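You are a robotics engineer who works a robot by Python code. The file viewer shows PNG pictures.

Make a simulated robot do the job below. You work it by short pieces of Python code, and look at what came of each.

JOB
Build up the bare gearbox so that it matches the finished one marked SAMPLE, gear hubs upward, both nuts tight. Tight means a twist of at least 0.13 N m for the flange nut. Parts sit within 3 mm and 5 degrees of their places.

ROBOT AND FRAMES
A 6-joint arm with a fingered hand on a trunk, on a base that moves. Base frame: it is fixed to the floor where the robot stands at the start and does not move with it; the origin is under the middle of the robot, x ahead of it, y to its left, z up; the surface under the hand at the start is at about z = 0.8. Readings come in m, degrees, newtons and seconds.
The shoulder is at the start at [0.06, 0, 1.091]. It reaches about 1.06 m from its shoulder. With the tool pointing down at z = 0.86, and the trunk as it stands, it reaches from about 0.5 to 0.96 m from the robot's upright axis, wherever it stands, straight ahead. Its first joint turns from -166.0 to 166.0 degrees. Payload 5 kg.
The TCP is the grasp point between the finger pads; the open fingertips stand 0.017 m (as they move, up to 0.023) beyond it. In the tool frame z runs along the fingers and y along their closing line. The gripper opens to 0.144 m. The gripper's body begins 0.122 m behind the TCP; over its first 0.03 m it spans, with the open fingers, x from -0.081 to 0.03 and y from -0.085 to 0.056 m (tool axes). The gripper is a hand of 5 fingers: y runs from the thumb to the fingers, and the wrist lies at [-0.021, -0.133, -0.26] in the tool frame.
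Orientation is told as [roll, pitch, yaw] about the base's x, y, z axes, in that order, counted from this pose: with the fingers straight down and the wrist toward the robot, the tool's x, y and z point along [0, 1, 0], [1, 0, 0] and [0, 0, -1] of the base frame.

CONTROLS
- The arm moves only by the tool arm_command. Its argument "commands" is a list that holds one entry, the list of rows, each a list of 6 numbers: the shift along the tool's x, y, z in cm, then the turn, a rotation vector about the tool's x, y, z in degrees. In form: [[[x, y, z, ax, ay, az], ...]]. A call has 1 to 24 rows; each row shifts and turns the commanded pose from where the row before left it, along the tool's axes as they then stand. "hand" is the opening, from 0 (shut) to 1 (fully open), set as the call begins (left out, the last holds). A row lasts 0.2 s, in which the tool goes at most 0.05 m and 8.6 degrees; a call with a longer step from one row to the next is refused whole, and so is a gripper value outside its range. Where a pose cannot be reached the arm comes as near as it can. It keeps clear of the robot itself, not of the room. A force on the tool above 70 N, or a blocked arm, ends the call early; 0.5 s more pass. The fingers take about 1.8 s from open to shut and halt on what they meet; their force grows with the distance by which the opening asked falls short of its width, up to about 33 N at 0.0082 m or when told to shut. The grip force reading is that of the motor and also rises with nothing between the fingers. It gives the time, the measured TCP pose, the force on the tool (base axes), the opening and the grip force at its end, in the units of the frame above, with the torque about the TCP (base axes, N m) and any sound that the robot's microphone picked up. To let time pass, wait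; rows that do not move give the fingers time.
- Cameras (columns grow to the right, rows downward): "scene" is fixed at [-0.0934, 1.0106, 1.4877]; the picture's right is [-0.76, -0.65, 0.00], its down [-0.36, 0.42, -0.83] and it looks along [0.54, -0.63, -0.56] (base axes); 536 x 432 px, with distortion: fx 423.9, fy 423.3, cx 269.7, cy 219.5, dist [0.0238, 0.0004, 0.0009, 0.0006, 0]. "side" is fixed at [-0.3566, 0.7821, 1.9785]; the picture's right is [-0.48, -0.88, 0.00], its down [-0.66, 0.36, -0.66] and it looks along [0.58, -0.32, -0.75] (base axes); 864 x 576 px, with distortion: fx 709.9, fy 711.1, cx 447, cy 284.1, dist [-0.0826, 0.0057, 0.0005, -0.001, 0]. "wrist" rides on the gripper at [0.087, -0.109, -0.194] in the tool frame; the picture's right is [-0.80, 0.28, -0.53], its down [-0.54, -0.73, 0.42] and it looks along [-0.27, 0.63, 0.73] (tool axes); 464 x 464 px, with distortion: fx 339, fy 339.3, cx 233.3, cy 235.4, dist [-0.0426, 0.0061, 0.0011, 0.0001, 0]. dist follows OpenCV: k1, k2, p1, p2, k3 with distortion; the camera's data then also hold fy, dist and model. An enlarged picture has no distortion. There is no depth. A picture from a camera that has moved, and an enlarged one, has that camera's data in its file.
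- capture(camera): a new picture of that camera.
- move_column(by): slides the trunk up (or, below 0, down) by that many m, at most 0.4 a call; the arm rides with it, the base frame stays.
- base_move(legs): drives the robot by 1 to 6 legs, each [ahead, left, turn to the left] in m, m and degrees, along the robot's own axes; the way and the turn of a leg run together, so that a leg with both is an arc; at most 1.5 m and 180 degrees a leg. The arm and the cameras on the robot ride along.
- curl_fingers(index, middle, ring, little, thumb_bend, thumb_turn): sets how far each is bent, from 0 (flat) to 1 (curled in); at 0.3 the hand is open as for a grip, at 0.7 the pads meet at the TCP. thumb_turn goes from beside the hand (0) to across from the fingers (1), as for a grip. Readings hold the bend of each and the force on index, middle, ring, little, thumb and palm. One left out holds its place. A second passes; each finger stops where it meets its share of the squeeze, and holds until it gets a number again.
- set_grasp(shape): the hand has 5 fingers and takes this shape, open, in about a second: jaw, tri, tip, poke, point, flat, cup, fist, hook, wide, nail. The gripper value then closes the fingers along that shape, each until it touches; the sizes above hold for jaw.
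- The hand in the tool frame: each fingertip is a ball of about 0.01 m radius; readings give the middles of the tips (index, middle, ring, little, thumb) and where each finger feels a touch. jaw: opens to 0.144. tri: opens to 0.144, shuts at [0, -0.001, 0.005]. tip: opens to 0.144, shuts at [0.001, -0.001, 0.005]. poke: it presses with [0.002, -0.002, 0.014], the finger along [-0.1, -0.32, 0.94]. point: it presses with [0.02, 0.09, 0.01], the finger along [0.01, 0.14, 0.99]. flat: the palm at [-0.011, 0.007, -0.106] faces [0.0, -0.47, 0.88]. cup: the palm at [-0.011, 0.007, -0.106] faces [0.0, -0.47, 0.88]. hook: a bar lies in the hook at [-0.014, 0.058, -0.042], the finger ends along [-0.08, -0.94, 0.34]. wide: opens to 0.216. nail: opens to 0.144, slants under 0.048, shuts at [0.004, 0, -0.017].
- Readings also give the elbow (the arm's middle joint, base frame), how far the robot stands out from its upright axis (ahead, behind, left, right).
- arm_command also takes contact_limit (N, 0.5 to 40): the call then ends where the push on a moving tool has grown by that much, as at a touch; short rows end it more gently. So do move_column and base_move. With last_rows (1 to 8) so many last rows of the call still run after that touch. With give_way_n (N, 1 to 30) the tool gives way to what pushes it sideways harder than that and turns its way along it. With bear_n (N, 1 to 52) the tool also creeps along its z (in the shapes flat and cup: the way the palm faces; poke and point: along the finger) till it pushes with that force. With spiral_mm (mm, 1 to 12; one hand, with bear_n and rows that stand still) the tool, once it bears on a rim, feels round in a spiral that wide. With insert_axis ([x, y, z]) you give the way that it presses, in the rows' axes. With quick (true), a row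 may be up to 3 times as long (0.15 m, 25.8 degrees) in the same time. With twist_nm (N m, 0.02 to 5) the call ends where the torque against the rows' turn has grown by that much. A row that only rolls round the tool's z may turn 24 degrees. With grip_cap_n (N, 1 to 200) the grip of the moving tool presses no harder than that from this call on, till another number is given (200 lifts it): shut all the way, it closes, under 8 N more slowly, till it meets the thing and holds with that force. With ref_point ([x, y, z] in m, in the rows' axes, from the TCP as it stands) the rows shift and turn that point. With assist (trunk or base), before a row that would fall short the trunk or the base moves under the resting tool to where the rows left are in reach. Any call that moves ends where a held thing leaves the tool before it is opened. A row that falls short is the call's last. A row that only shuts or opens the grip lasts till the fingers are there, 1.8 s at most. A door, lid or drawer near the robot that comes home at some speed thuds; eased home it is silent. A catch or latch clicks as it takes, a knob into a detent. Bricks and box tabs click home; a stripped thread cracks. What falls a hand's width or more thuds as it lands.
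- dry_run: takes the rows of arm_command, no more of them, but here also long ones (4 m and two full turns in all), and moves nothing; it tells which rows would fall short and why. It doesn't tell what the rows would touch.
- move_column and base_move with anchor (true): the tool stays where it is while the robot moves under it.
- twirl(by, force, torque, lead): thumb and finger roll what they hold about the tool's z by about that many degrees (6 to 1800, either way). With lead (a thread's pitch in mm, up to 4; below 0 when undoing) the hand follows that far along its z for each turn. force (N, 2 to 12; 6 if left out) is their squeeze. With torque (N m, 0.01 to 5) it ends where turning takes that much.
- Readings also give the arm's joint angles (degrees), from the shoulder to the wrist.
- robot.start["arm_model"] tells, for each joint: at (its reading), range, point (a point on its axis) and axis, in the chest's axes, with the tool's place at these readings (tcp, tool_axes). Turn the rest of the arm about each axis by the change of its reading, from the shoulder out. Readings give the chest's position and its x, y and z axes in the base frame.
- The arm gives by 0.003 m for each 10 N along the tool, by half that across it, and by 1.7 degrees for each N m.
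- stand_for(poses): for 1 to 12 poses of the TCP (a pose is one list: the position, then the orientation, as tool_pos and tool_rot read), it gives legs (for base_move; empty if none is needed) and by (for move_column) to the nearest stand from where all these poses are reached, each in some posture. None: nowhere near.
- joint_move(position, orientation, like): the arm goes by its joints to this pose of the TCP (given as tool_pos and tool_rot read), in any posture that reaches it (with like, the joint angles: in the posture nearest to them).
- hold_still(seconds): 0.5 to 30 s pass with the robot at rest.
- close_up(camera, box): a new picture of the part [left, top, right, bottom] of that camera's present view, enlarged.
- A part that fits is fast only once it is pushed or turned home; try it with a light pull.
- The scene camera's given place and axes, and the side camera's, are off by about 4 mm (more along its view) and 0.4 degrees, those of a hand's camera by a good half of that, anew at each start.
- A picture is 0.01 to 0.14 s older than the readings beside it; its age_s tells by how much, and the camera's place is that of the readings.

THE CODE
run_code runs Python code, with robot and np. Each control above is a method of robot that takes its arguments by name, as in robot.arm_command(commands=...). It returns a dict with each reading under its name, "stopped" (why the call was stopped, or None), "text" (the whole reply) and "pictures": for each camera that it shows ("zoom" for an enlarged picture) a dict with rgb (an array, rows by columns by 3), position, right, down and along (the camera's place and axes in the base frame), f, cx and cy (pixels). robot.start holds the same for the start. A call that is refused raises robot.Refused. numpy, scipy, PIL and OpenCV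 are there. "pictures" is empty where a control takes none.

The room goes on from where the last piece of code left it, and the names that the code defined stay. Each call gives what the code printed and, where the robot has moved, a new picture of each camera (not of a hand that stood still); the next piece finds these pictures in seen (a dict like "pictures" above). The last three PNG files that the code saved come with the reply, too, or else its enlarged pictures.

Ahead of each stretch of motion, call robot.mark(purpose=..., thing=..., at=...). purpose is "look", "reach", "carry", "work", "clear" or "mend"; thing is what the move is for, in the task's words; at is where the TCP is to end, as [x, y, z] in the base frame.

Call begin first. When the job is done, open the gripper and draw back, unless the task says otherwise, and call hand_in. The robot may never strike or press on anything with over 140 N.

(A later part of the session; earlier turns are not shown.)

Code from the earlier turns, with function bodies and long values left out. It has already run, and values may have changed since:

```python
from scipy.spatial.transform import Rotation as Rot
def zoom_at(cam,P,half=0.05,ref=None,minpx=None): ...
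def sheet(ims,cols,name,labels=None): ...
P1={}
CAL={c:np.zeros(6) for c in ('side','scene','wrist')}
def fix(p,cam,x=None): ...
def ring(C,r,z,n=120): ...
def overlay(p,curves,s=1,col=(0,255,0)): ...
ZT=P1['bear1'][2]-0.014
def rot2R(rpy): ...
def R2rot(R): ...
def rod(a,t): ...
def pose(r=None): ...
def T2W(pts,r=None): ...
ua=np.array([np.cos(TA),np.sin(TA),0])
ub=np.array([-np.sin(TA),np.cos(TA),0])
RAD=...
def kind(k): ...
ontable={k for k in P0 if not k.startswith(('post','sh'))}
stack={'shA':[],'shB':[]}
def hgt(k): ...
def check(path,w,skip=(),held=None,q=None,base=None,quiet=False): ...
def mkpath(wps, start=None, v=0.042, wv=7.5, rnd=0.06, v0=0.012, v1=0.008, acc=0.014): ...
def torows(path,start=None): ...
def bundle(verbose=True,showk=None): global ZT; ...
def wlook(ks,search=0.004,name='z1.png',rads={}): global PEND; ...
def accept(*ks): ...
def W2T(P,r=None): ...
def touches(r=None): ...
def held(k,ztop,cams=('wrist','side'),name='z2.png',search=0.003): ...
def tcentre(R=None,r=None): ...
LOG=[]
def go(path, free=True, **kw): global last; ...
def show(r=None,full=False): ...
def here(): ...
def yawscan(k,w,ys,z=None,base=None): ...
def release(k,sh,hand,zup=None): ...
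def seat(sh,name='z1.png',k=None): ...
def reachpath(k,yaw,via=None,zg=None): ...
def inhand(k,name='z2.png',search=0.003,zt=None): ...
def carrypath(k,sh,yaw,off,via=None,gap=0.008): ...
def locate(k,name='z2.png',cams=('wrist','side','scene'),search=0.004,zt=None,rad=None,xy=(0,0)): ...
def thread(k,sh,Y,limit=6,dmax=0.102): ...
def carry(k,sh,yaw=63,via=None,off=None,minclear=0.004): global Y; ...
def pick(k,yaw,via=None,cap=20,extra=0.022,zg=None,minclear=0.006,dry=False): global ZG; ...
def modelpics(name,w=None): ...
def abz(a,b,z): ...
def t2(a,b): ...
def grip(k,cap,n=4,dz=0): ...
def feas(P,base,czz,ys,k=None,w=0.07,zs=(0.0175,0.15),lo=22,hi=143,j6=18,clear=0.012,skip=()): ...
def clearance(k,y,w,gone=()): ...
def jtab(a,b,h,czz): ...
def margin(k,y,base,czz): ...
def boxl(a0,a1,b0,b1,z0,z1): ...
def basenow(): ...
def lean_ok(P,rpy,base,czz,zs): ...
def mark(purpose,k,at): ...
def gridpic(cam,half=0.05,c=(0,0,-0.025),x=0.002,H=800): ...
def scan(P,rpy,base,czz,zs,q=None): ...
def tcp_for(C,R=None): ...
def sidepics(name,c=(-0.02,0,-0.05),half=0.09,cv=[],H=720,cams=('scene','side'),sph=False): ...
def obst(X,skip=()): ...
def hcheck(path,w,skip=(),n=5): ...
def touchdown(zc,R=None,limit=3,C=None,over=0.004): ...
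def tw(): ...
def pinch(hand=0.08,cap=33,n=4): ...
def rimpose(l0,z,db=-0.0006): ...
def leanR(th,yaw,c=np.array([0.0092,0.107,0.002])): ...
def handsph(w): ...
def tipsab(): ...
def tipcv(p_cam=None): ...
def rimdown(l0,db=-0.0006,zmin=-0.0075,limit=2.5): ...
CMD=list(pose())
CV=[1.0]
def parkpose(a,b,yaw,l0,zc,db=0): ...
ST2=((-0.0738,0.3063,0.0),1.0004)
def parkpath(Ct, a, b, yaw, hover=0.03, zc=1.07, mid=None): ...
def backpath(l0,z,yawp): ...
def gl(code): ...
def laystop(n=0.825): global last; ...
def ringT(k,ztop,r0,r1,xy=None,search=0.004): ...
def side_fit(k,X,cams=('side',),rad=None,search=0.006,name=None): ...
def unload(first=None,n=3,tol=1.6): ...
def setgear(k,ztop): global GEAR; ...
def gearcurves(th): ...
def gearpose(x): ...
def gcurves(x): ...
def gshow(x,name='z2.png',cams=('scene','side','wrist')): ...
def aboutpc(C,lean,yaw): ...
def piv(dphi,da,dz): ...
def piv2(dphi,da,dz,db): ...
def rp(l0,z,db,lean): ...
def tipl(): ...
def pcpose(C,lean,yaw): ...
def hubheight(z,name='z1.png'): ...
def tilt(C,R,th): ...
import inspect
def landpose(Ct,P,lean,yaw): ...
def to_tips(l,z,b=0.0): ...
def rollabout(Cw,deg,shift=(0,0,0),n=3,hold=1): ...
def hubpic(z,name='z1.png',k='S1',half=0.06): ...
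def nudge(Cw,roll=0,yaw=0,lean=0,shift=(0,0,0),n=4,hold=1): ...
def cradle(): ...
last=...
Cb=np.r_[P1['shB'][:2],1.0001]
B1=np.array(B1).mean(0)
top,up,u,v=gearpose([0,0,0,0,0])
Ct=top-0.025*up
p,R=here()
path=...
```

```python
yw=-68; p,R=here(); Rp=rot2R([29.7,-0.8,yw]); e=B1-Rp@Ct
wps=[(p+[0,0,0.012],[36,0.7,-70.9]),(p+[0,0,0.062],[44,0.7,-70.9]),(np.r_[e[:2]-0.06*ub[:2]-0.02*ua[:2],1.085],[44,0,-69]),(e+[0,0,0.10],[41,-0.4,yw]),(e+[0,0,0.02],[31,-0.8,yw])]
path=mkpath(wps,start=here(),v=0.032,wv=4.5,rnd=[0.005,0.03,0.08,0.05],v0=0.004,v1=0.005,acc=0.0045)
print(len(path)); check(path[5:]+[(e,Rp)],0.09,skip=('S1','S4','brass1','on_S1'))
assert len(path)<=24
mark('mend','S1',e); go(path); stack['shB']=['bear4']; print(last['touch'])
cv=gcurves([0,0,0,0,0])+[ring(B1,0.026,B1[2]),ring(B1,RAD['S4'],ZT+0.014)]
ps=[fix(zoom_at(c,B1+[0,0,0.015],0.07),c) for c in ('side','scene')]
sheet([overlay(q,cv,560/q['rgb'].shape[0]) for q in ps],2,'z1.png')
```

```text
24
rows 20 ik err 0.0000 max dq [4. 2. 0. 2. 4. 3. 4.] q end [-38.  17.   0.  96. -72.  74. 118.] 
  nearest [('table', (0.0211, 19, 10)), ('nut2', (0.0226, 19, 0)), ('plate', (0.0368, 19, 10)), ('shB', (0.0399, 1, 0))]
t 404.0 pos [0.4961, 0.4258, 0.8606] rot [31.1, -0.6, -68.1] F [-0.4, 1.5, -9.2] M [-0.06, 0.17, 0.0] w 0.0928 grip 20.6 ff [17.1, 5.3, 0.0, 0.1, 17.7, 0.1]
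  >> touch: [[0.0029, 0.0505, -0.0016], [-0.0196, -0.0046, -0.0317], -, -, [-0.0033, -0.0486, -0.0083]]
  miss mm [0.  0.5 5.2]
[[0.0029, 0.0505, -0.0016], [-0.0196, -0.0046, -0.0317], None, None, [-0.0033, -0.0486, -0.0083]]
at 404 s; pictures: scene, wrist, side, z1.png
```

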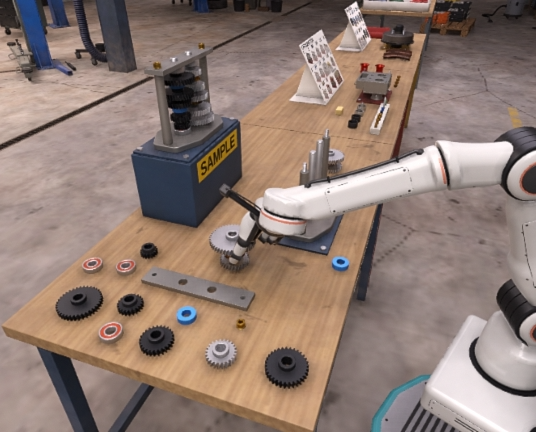

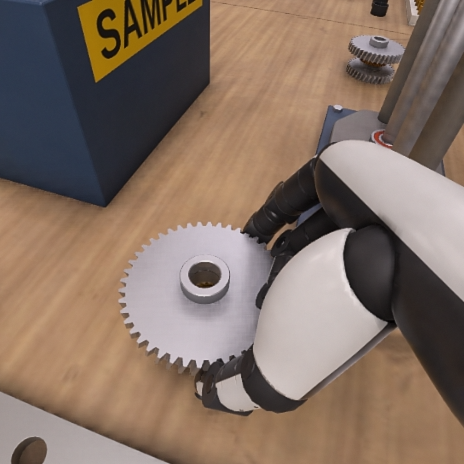

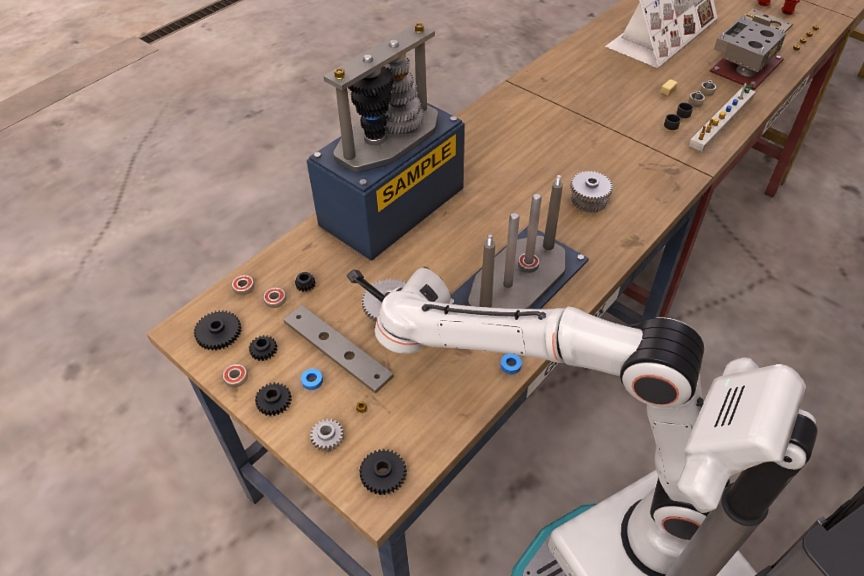

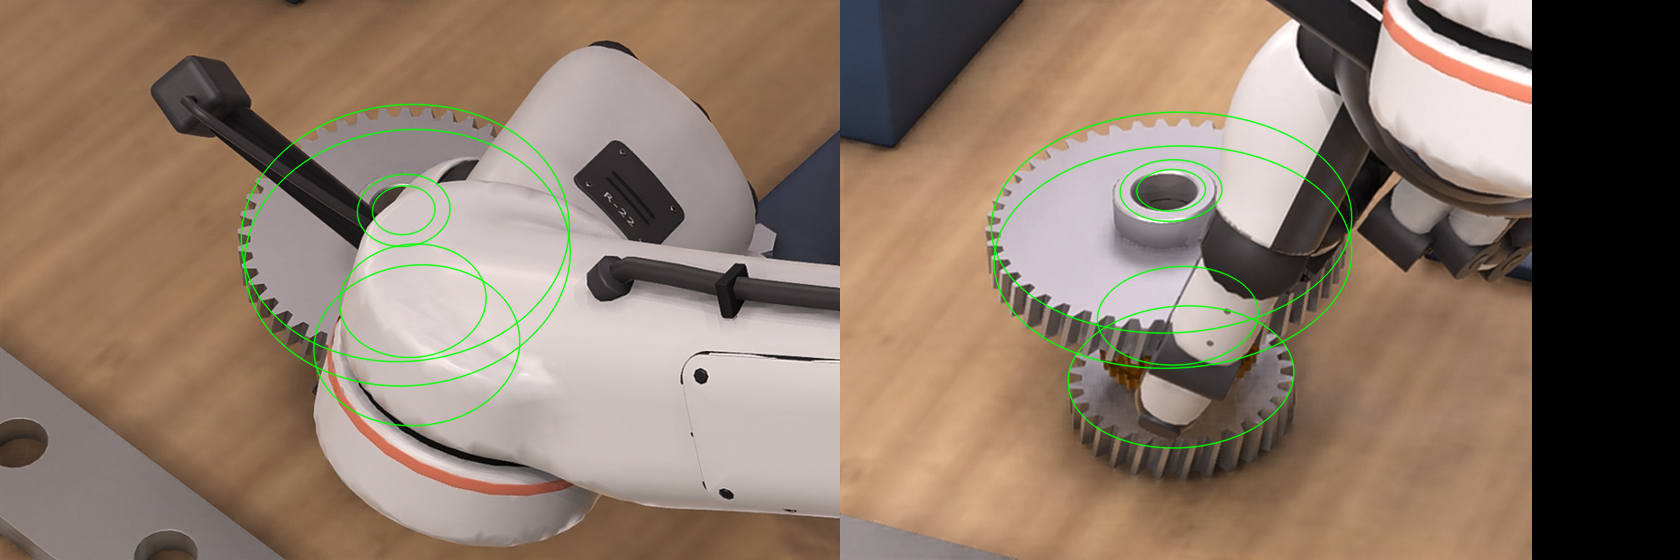

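```python
p,R=here(); Rp=rot2R([30.2,-0.9,yw]); e2=B1-Rp@Ct-0.001*ua
path=[]
for t,d in ((0.4,0.020),(0.8,0.015),(1,0.010),(1,0.006),(1,0.003),(1,0.001),(1,-0.001),(1,-0.003),(1,-0.005),(1,-0.007),(1,-0.009)):
    Rn=Rot.from_rotvec(t*Rot.from_matrix(Rp@R.T).as_rotvec()).as_matrix()@R
    path.append((np.r_[p[:2]+t*(e2-p)[:2],e2[2]+d],Rn))
go(path,free=False,contact_limit=6); print(e2)
ps=[fix(zoom_at(c,B1+[0,0,0.0],0.05),c) for c in ('scene',)]
sheet([overlay(q,[],560/q['rgb'].shape[0]) for q in ps],1,'z1.png')
```

```text
t 406.4 pos [0.4948, 0.4238, 0.8347] rot [30.2, -0.9, -68.0] F [0.0, 0.8, -7.0] M [-0.14, 0.11, -0.02] w 0.0922 grip 19.4 ff [16.4, 4.7, 0.1, 0.0, 17.4, 0.0]
  >> touch: [[0.0042, 0.0496, -0.0014], [-0.0186, -0.0054, -0.0319], -, -, [-0.0024, -0.0493, -0.0079]]
  >> stopped in row 9: the force on the tool changed by as much as was asked; the commanded pose now lies on the row's line, as far along as the tool got
  miss mm [-0.4 -1.2  8.4]
[0.4951581  0.4249642  0.83527221]
at 406 s; pictures: scene, wrist, side, z1.png
```

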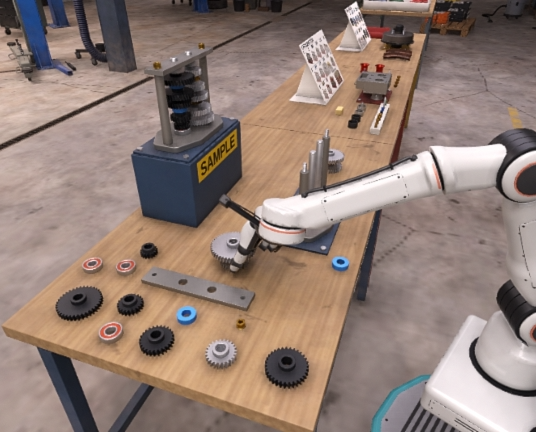

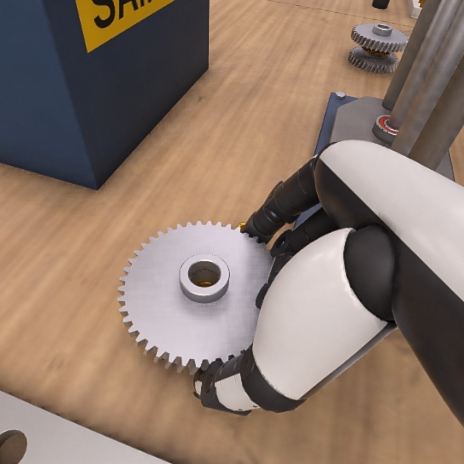

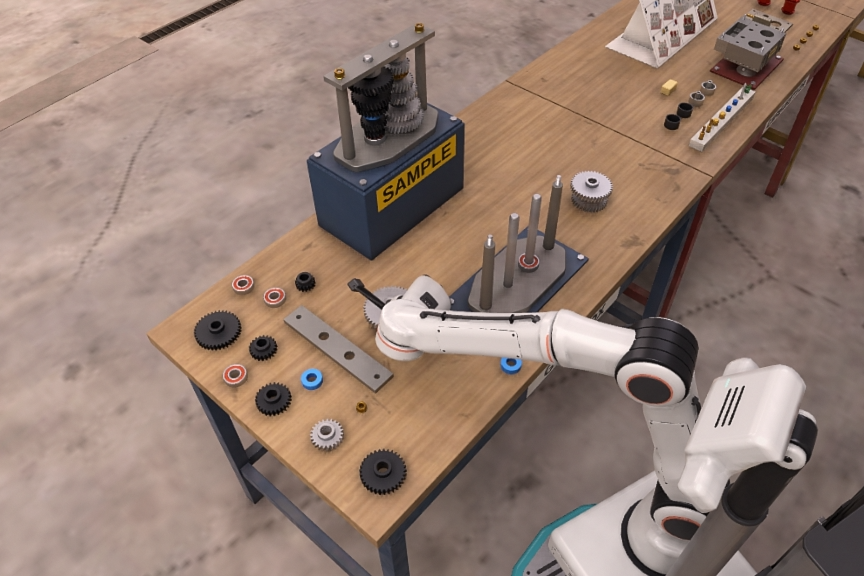

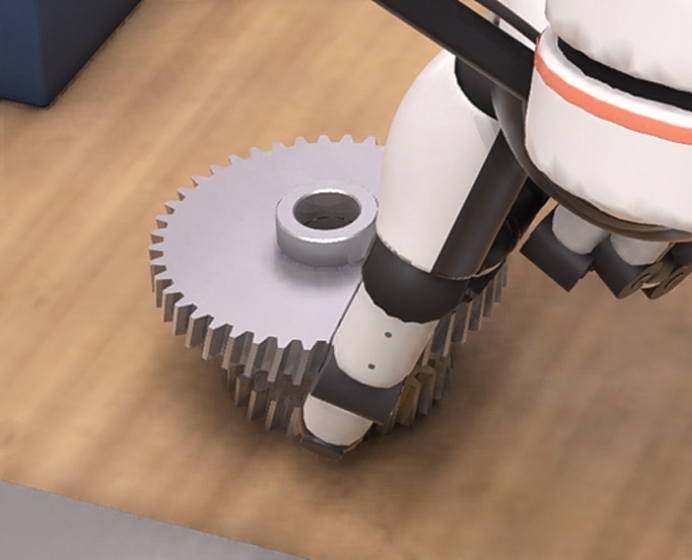

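```python
p,R=here(); fw=np.r_[R[:2,0],0]; fw/=np.linalg.norm(fw)
e=p-0.055*fw+[0,0,0.045]
mark('mend','S1',e)
path=[(p,R),(p+[0,0,0.001],R),(p+[0,0,0.002],R)]+mkpath([(p-0.008*fw+[0,0,0.007],R2rot(R)),(e,R2rot(R))],start=(p+[0,0,0.002],R),rnd=0.005,v=0.02,v0=0.003,v1=0.008,acc=0.006)
go(path,hand=0.75)
X=side_fit('S1',np.r_[B1[:2],ZT+0.064],cams=('scene','wrist'),name='z1.png')
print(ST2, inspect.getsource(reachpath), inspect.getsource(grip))
```

```text
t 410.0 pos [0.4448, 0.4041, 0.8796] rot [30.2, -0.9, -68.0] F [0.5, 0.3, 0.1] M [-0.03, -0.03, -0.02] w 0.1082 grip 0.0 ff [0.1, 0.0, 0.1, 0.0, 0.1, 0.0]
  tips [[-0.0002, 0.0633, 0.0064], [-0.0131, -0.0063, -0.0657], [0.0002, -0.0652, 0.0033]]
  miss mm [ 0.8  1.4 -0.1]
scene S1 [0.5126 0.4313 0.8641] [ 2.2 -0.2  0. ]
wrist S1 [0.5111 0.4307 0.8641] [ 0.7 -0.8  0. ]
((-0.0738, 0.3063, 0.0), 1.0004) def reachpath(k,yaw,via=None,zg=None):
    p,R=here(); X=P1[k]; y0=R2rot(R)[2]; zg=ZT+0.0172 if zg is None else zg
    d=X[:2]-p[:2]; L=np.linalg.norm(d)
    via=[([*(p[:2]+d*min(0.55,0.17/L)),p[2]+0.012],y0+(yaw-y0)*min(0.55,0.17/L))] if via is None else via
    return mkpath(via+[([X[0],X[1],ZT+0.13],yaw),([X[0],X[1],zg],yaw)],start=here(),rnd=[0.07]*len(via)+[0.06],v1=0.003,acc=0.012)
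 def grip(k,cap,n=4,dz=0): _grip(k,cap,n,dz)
at 410 s; pictures: scene, wrist, side, z1.png
```

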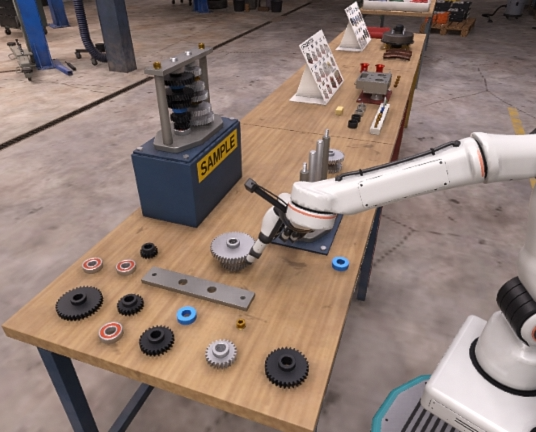

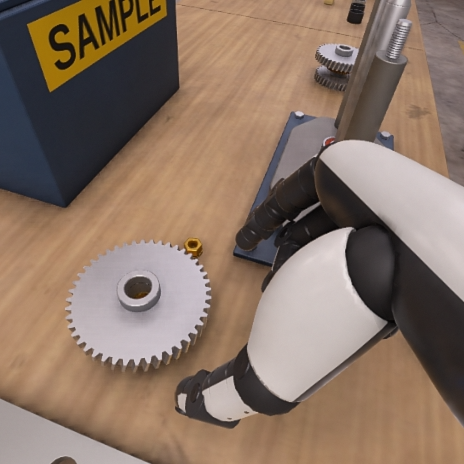

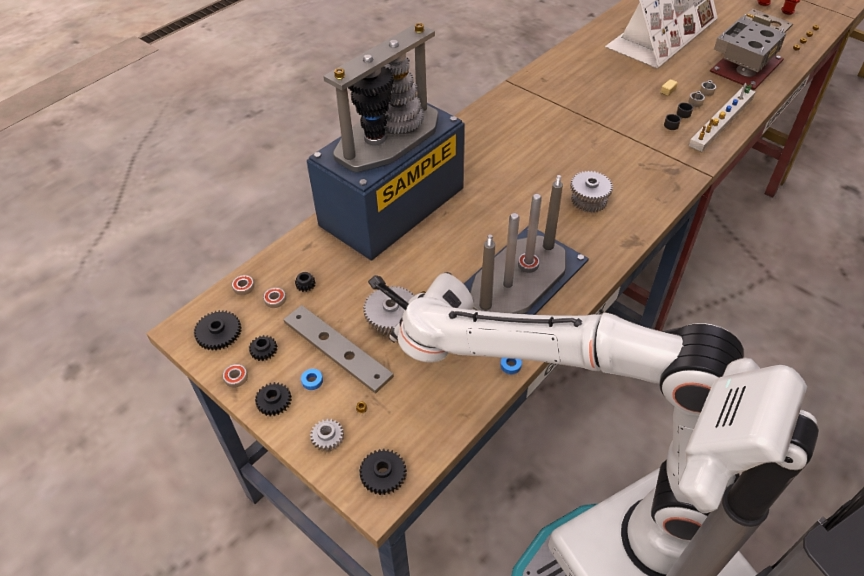

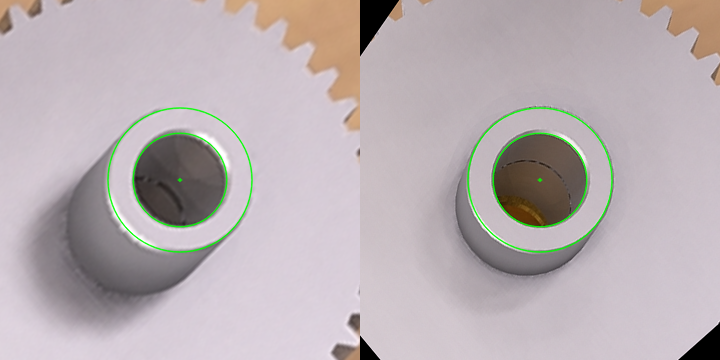

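```python
P1['S1']=np.array([0.5118,0.4310,0.8641]); ontable.add('S1'); P1['brass1']=B1.copy()
b,cz=basenow(); print(b,cz)
p=pose()[0]; dx,dy=ST2[0][0]-b[0],ST2[0][1]-b[1]; dz=ST2[1]-cz
mark('mend','bear3',p+[dx,dy,dz])
last=robot.move_column(by=round(float(dz),4)); show()
last=robot.base_move(legs=[[round(float(dx),4),round(float(dy),4),round(float(-b[2]),2)]]); show()
last=robot.set_grasp(shape='tri'); show(); SHAPE='tri'
CMD[0],CMD[1]=pose(); CV[0]=1.0; print(basenow(),last['joint angles']); MEND=False
pick('bear3',68,via=[([0.60,0.62,1.03],0)],extra=0.018,dry=True); print(P1['bear3'])
```

```text
(-0.1705, 0.1666, 0.2520998029818993) 0.8411
t 412.6 pos [0.4444, 0.4036, 1.0387] rot [30.1, -0.9, -68.0] F [-0.2, -0.5, 0.4] M [0.0, 0.02, 0.03] w 0.1082 grip 0.1 ff [0.1, 0.0, 0.0, 0.0, 0.0, 0.1]
t 414.1 pos [0.5408, 0.5385, 1.0412] rot [30.2, -0.9, -68.5] F [0.4, -0.5, 0.3] M [0.06, -0.01, 0.01] w 0.1082 grip 0.1 ff [0.1, 0.0, 0.0, 0.0, 0.1, 0.0]
t 415.0 pos [0.5415, 0.5399, 1.0388] rot [30.2, -0.9, -68.2] F [0.1, -0.2, 0.3] M [0.0, 0.0, 0.05] w 0.1359 grip 0.0 ff [0.0, 0.1, 0.1, 0.0, 0.1, 0.1]
((-0.0738, 0.3068, -0.022918310582923086), 1.0007) [-39.8, 5.9, 0.0, 103.0, -72.7, 78.3, 115.5]
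rows 25 ik err 0.0000 max dq [ 1.  3.  0.  3.  8.  4. 12.] q end [-32.  38.   0.  84.  29.  39. -74.] 
  nearest [('K2', (0.0238, 24, 10)), ('K3', (0.024, 24, 11)), ('K5', (0.0489, 24, 5)), ('blue1', (0.0711, 24, 11))]
[0.53836644 0.76663862 0.81410966]
at 415 s; pictures: scene, wrist, side
```

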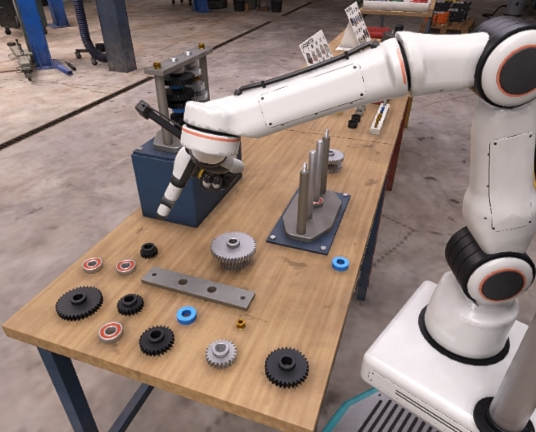

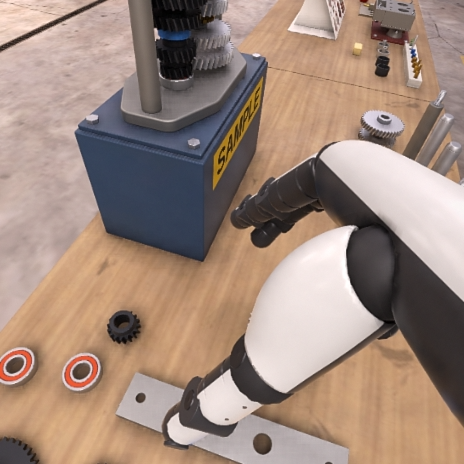

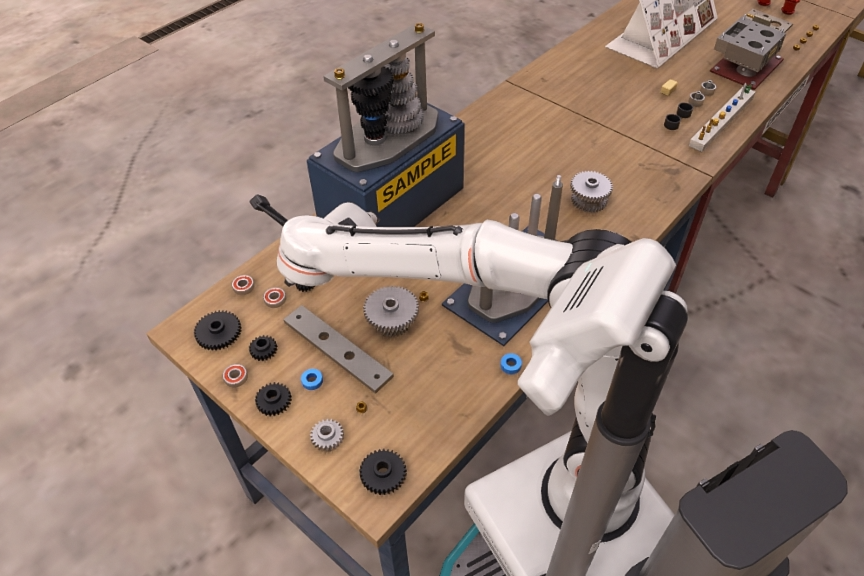

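```python
ok=pick('bear3',68,via=[([0.54,0.68,1.01],12)],cap=18,extra=0.018); print(ok)
```

```text
rows 25 ik err 0.0000 max dq [ 1.  4.  0.  3.  8.  4. 13.] q end [-32.  38.   0.  84.  29.  39. -74.] 
  nearest [('K2', (0.0238, 24, 10)), ('K3', (0.024, 24, 11)), ('K5', (0.0489, 24, 5)), ('blue1', (0.0711, 24, 11))]
t 421.2 pos [0.5388, 0.7663, 0.8166] rot [-0.1, 0.1, 68.2] F [-0.6, 0.2, 0.6] M [-0.03, 0.0, -0.02] w 0.065 grip 0.0 ff [0.6, 0.0, 0.0, 0.1, 0.3, 0.1]
  tips [[0.0121, 0.0417, 0.0048], [-0.0119, 0.0422, 0.0048], [0.0004, -0.0436, 0.004]]
  >> touch: [[0.0173, 0.0433, 0.0169], -, -, -, [0.0048, -0.0495, 0.0178]]
  miss mm [ 0.4 -0.3 -0.1]
in tool mm [4.5 0.6 2.5] [10.3, 13.9, 14.5, 19.1, 19.7, 23.3]
False
at 421 s; pictures: scene, wrist, side, 842_zoom.png
```

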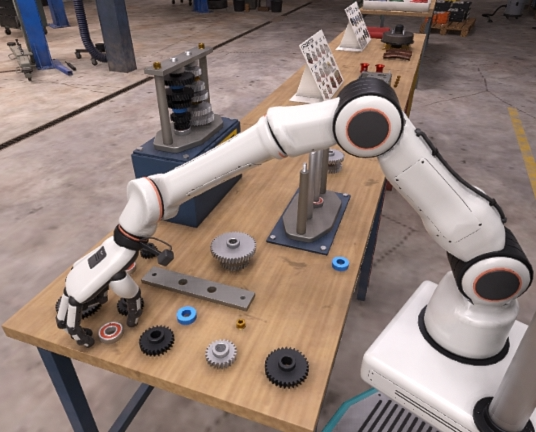

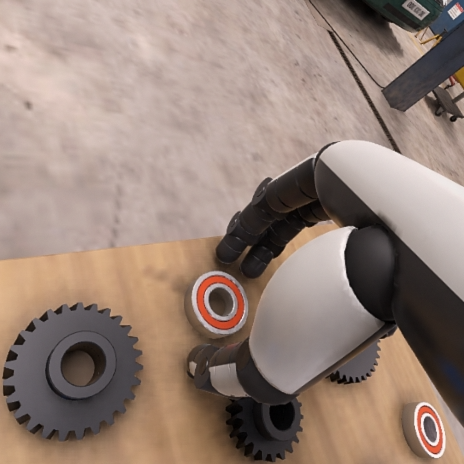

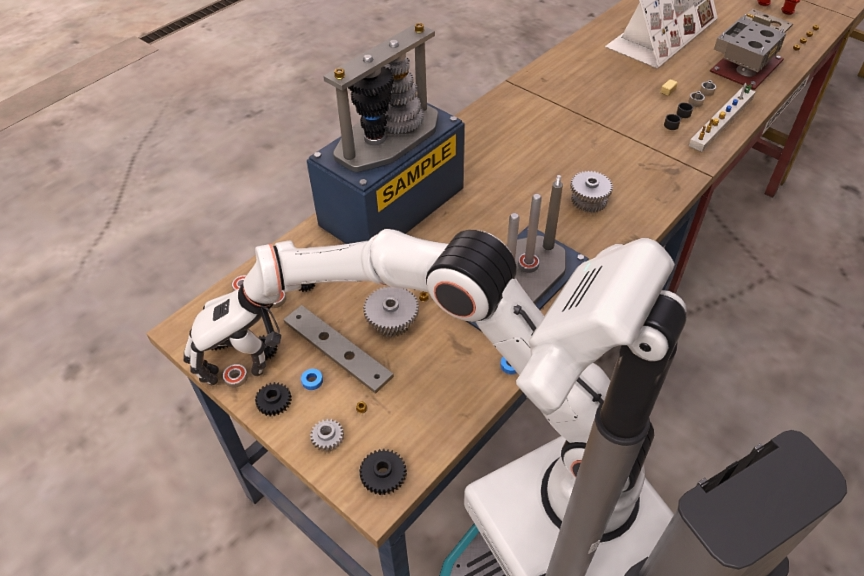

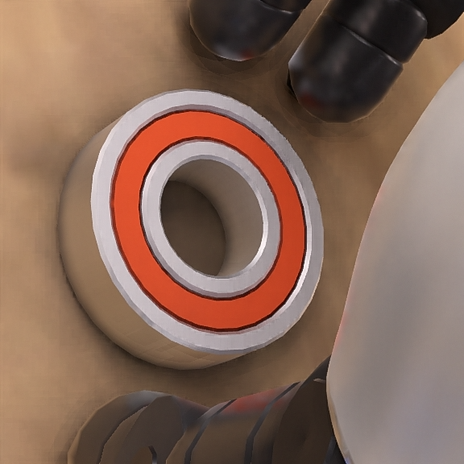

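```python
for k in ('bear3','K3','K2'):
    try: side_fit(k,P1[k],cams=('wrist','side','scene'),search=0.007)
    except Exception as ex: print(k,ex)
tips=np.array([T2W(last['fingertips'][i])[0] for i in (0,1,4)])
ps=[fix(zoom_at(c,P1['bear3']+[0,0,0.01],0.05),c) for c in ('side','scene')]
cv=[ring(t,0.009,t[2]) for t in tips]+[ring(P1['bear3'],0.0235,P1['bear3'][2])]
sheet([overlay(q,cv,600/q['rgb'].shape[0]) for q in ps],2,'z1.png')
print(CAL.keys())
```

```text
wrist bear3 [0.5348 0.7685 0.8141] [-3.6  1.9  0. ]
side bear3 [0.5384 0.7667 0.8141] [0. 0. 0.]
scene bear3 [0.5384 0.7666 0.8141] [ 0.  -0.1  0. ]
wrist K3 [0.4471 0.7204 0.8252] [-3.2  2.   0. ]
side K3 [0.4502 0.7185 0.8252] [-0.1 -0.   0. ]
scene K3 [0.4503 0.7184 0.8252] [-0. -0.  0.]
wrist K2 [0.5723 0.6964 0.8252] [-3.8  2.1  0. ]
side K2 [0.5763 0.6937 0.8252] [ 0.1 -0.6  0. ]
scene K2 [0.5768 0.6949 0.8252] [0.6 0.6 0. ]
dict_keys(['side', 'scene', 'wrist'])
at 421 s; pictures: z1.png
```

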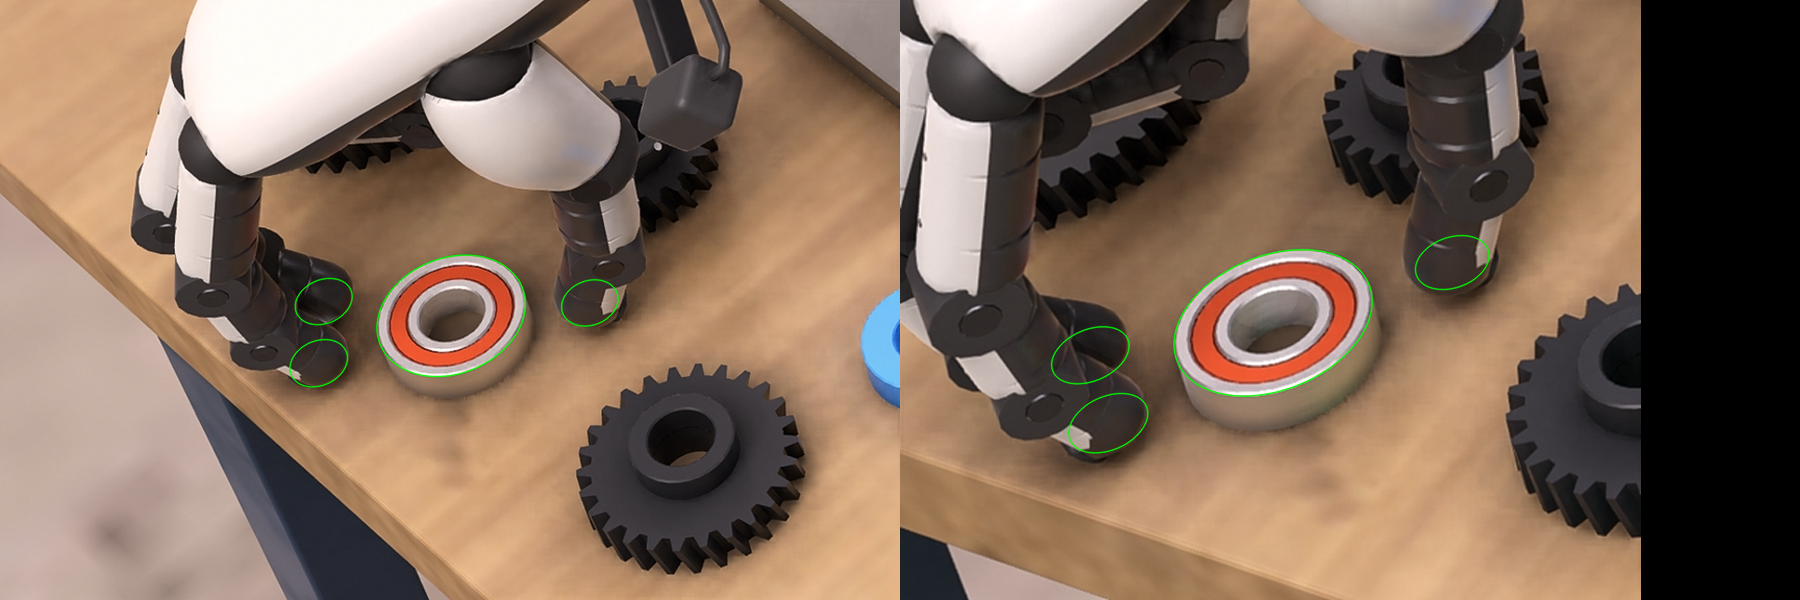

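```python
OFF=dict(t=np.array([0.0033,-0.0020,0]),a=0.0,c=np.array([0.54,0.77,0]))
def offR(): return rod(np.array([0,0,1.]),np.radians(OFF['a']))
def corr(p): return OFF['c']+offR()@(np.array(p,float)-OFF['c'])+OFF['t']
def pose(r=None):
    r=last if r is None else r
    return corr(r['tool_pos']),offR()@rot2R(r['tool_rot'])
_fix0=fix
def fix(p,cam,x=None):
    q=_fix0(p,cam,x)
    if cam=='wrist':
        q['position']=corr(q['position'])
        for k_ in ('right','down','along'): q[k_]=offR()@q[k_]
    return q
def basenow():
    c=corr(last['chest position']); ax=last['chest axes']; return (c[0],c[1],OFF['a']+float(np.degrees(np.arctan2(ax[0][1],ax[0][0])))),c[2]
def go(path,free=True,**kw):
    # keeps an estimate of the commanded pose, so that reading noise does not pile up
    global last
    for i in range(0,len(path),24):
        seg=path[i:i+24]
        last=robot.arm_command(commands=[torows(seg,tuple(CMD))],**kw)
        pm,Rm=pose()
        if last['stopped'] or np.linalg.norm(pm-seg[-1][0])>0.004:
            CMD[0],CMD[1]=pm,Rm; CV[0]=1.0
            if last['stopped']: break
        else:
            CV[0]+=0.15; a=CV[0]/(CV[0]+1) if free else 0; CV[0]*=(1-a)
            pe,Re=seg[-1]; CMD[0]=pe+a*(pm-pe); CMD[1]=Rot.from_rotvec(a*Rot.from_matrix(Rm@Re.T).as_rotvec()).as_matrix()@Re
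    show(full='hand' in kw); m=((pose()[0]-path[-1][0])*1000).round(1); LOG.append(m); print('  miss mm',m)
    return last
CMD[0]=corr(CMD[0])
p,R=here(); e=np.r_[P1['bear3'][:2],p[2]+0.0004]
mark('reach','bear3',e)
go([(e,R)]*4,free=False,hand=(2*RAD['bear']-0.028)/0.144,grip_cap_n=18); ontable.discard('bear3'); ZG=CMD[0][2]
print(tcentre()); inhand('bear3')
```

```text
t 422.5 pos [0.5346, 0.7687, 0.8167] rot [0.0, 0.1, 68.2] F [-1.0, -0.6, 1.0] M [0.0, -0.01, -0.01] w 0.0407 grip 17.8 ff [6.2, 7.1, 0.1, 0.0, 14.5, 0.0]
  tips [[0.012, 0.0278, 0.0052], [-0.0135, 0.0289, 0.0053], [0.0006, -0.0303, 0.0041]]
  >> mean force: [-0.41, -0.47, 1.91]
  >> touch: [[0.0093, 0.0216, 0.0061], [-0.009, 0.0226, 0.005], -, -, [0.0012, -0.0235, 0.0043]]
  miss mm [-0.5  0.1 -0.4]
(array([-0.00104776,  0.00018108]), np.float64(0.023787519126297625))
in tool mm [-1.7  1.5  3. ] [10.3, 14.1, 14.5, 19.1, 19.7, 23.5]
at 422 s; pictures: scene, wrist, side, z2.png
```

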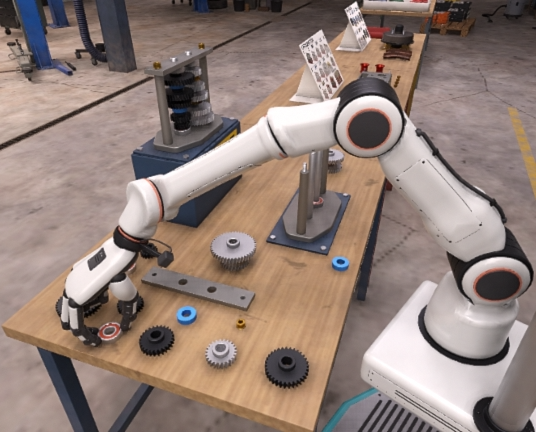

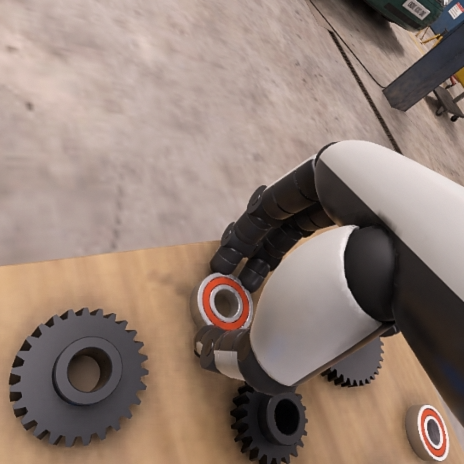

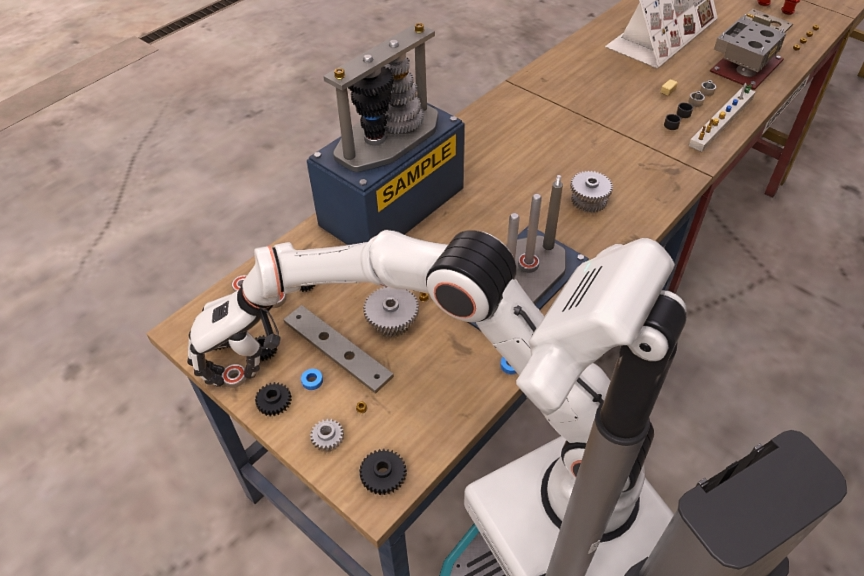

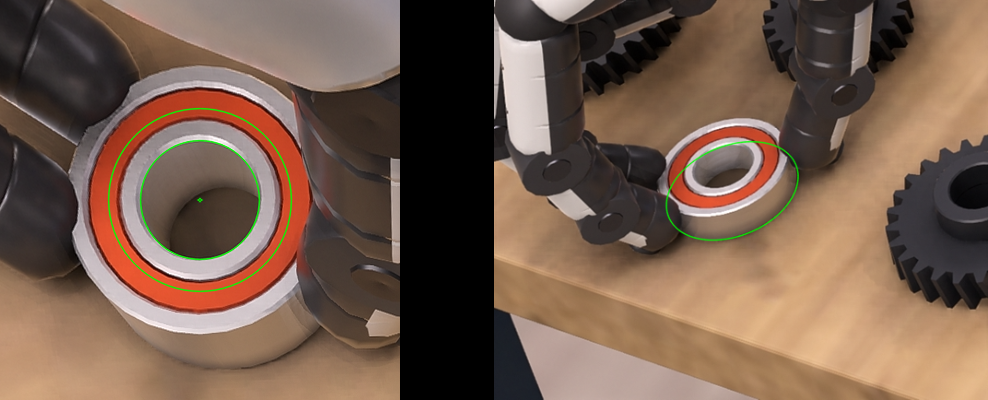

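```python
carry('bear3','shA',yaw=63,off=np.array([-0.0012,0.0006,0]))
for k in ('shB','postL'):
    try: side_fit(k,P1[k],cams=('wrist',),search=0.005)
    except Exception as ex: print(k,ex)
Y2=locate('bear3',name=None,cams=('side','scene')); print(((Y2-P1['shA'])*1000).round(1))
```

```text
rows 23 ik err 0.0000 max dq [5. 4. 0. 2. 4. 5. 5.] q end [  31.    9.    0.   91.    5.  102. -131.] 
  nearest [('shA', (0.0041, 22, 42)), ('K2', (0.0259, 0, 10)), ('K3', (0.0302, 0, 11)), ('postL', (0.0341, 22, 0))]
t 428.3 pos [0.4604, 0.1777, 1.0524] rot [0.3, -0.2, 62.9] F [0.6, -0.6, -1.6] M [-0.03, 0.0, 0.03] w 0.0385 grip 18.4 ff [8.0, 9.7, 0.0, 0.0, 16.1, 0.0]
  >> touch: [[0.0086, 0.0217, 0.0041], [-0.0088, 0.0227, 0.0046], -, -, [0.0001, -0.0219, 0.0039]]
  miss mm [-0.4  1.  -1.7]
located [0.4631 0.1752 1.0487] in tool mm [ 0.3 -0.7  3.7] ['wrist', 'side'] [1.8 0.3]
off shaft mm [-2.4  0.5 19.6]
wrist shB [0.4944 0.1036 1.0291] [ 2.9 -0.7  0. ]
wrist postL [0.4415 0.2466 1.0315] [ 3.1 -0.8  0. ]
located [0.4615 0.1761 1.0501] in tool mm [ 2.2 -0.6  2.4] ['side', 'scene'] [0.  0.1]
[-4.   1.5 21. ]
at 428 s; pictures: scene, wrist, side, z2.png
```

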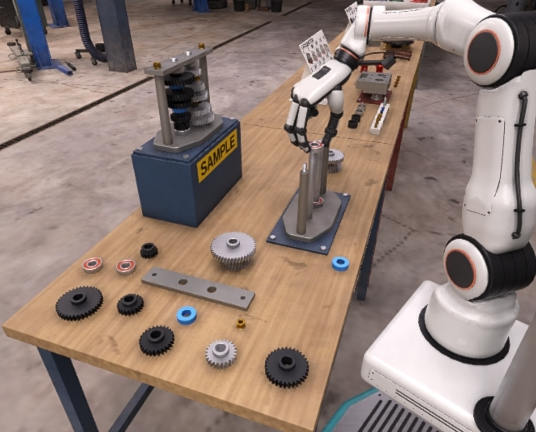

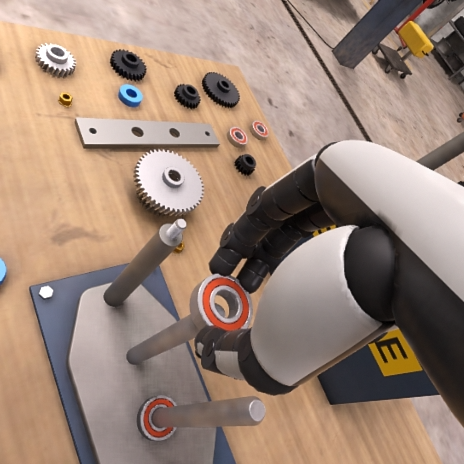

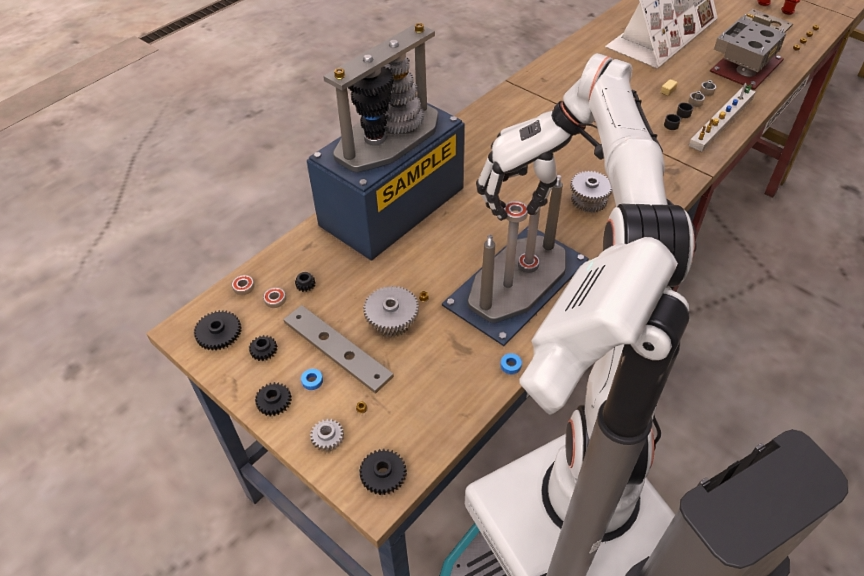

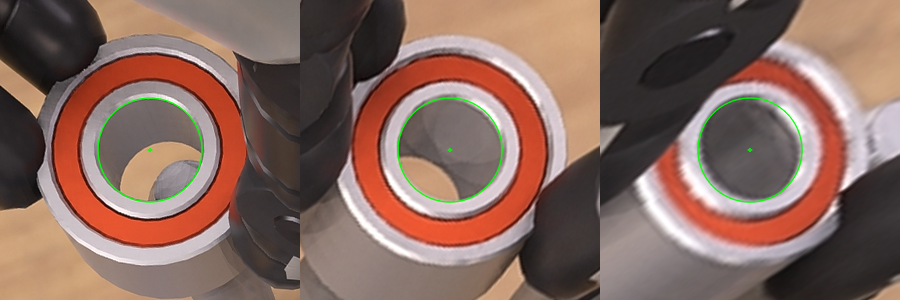

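```python
def setoff(t,a):
    pr=np.linalg.solve(offR(),CMD[0]-OFF['c']-OFF['t'])+OFF['c']; Rr=offR().T@CMD[1]
    OFF['t']=np.array([t[0],t[1],0.]); OFF['a']=a; CMD[0]=corr(pr); CMD[1]=offR()@Rr
setoff((0.0035,-0.0018),-0.29)
for k in ('shB','postL'): side_fit(k,P1[k],cams=('wrist',),search=0.005)
Y=locate('bear3',name=None); print(((Y-P1['shA'])*1000).round(1))
ok=thread('bear3','shA',Y); print(ok)
```

```text
wrist shB [0.4913 0.104  1.0291] [-0.2 -0.3  0. ]
wrist postL [0.4391 0.2473 1.0315] [ 0.6 -0.1  0. ]
located [0.4616 0.176  1.05  ] in tool mm [-0.7  0.   2.4] ['wrist', 'side', 'scene'] [0.1 0.  0.1]
[-3.9  1.4 20.9]
rows 10 ik err 0.0000 max dq [0. 1. 0. 2. 1. 3. 1.] q end [  30.   14.    0.  103.   15.   85. -133.] 
  nearest [('shB', (0.0161, 9, 19)), ('postL', (0.0173, 9, 2)), ('postR', (0.0636, 9, 30)), ('on_bear4', (0.0761, 9, 10))]
t 433.9 pos [0.4644, 0.1763, 0.9266] rot [0.3, -0.2, 62.9] F [-0.2, -0.6, -1.5] M [-0.03, 0.01, -0.02] w 0.0385 grip 17.8 ff [8.1, 10.5, 0.0, 0.0, 17.0, 0.0]
  >> touch: [[0.0075, 0.0216, 0.0043], [-0.0095, 0.0202, 0.005], -, -, [0.0003, -0.0227, 0.0038]]
  miss mm [-0.1  0.6 -0.5]
left to slide mm 83.1
True
at 434 s; pictures: scene, wrist, side, 880_zoom.png, 881_zoom.png, 882_zoom.png
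```

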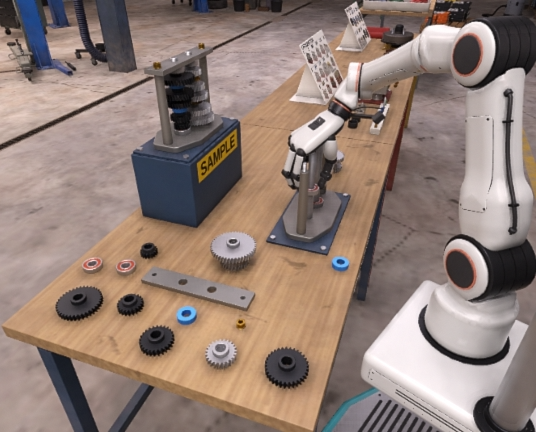

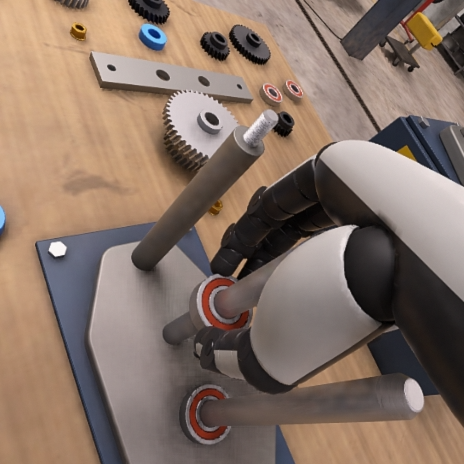

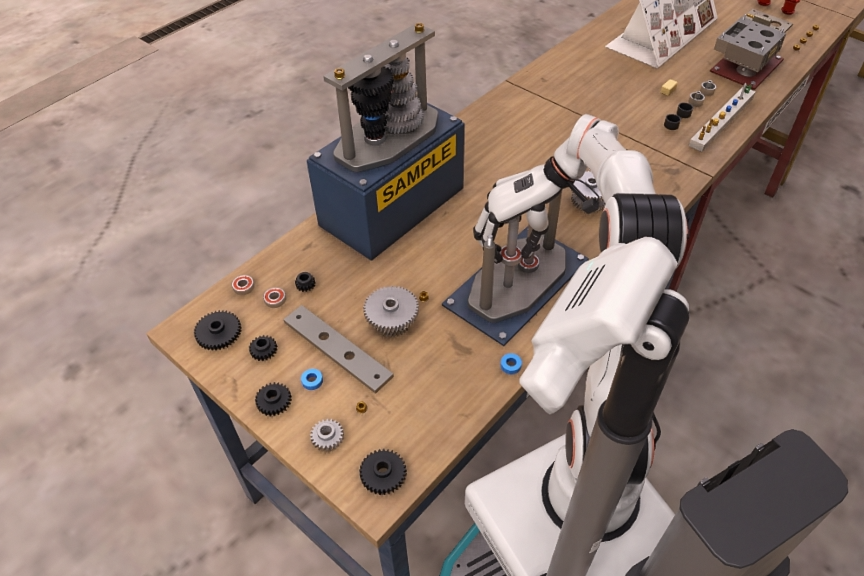

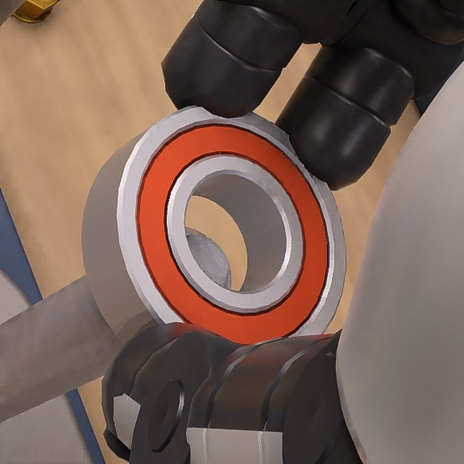

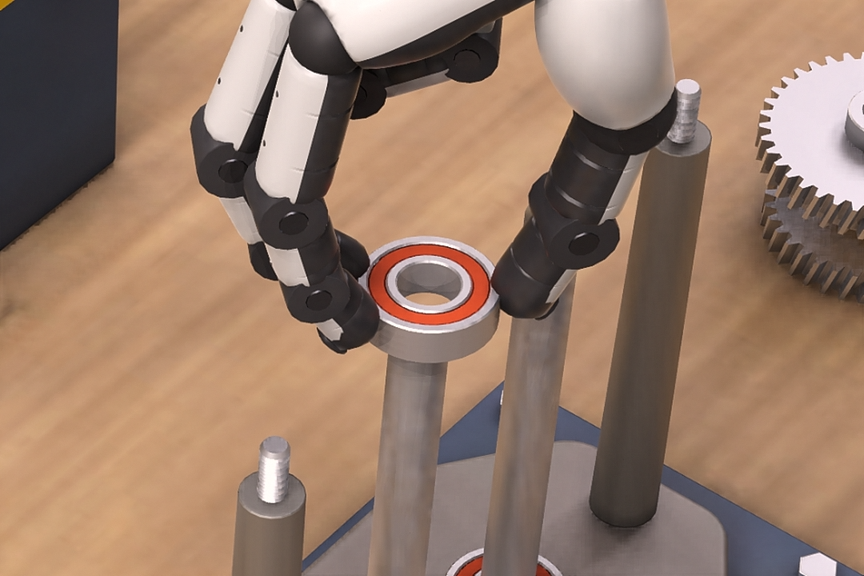

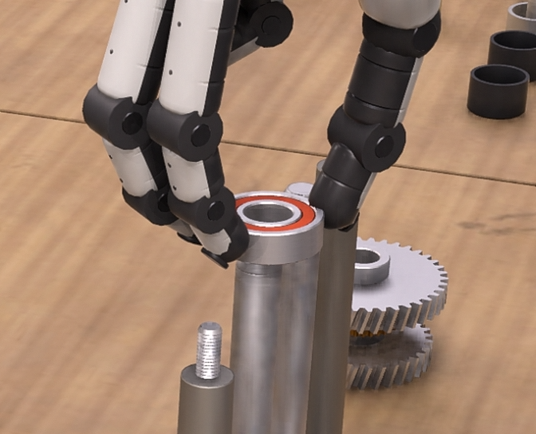

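```python
def pick(k,yaw,via=None,cap=20,extra=0.022,gh=0.0166,z0=0.0,minclear=0.006,dry=False,skip=(),w=None,kfit=None):
    # z0: height of the part's underside over the table; gh: TCP over that underside
    global ZG
    w=2*RAD[kind(k)]+extra if w is None else w
    path=reachpath(k,yaw,via,zg=ZT+z0+gh); e,near,q=check(path,max(w,0.0),skip=(k,)+tuple(skip))
    if dry: return
    assert near[0][1][0]>minclear and e<1e-3
    mark('reach',k,path[-1][0]); go(path,hand=min(1,w/0.144))
    ZG=0.5*(CMD[0][2]+last['tool_pos'][2])-z0
    t=inhand(k,None) if kfit is None else inhand(kfit,None,zt=ZG-ZT-hgt(k)-hgt(kfit))
    if np.hypot(*t[:2])<0.004 and not last['stopped']:
        grip(k,cap); return True
    return False
release('bear3','shA',0.42,zup=1.06)
MEND=True
pick('S1',63,via=[([0.49,0.30,1.075],63)],cap=30,extra=0.016,gh=0.014,z0=0.039,skip=('S4','brass1'),dry=True)
seat('shA')
```

```text
t 437.7 pos [0.4645, 0.1744, 1.0599] rot [0.0, -0.3, 63.0] F [0.5, 0.5, 0.3] M [-0.01, 0.0, 0.0] w 0.0595 grip 0.1 ff [0.0, 0.0, 0.0, 0.0, 0.1, 0.0]
  tips [[0.0129, 0.0399, 0.0047], [-0.0133, 0.0402, 0.0057], [0.0002, -0.0423, 0.0043]]
  miss mm [-0.  -1.3 -0.1]
rows 13 ik err 0.0000 max dq [5. 3. 0. 3. 4. 6. 5.] q end [  -0.   15.    0.  112.   35.   53. -110.] 
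  nearest [('postL', (0.0078, 4, 10)), ('shA', (0.0227, 2, 10)), ('plate', (0.0399, 12, 0)), ('shB', (0.0452, 0, 10))]
at 438 s; pictures: scene, wrist, side, z1.png
```

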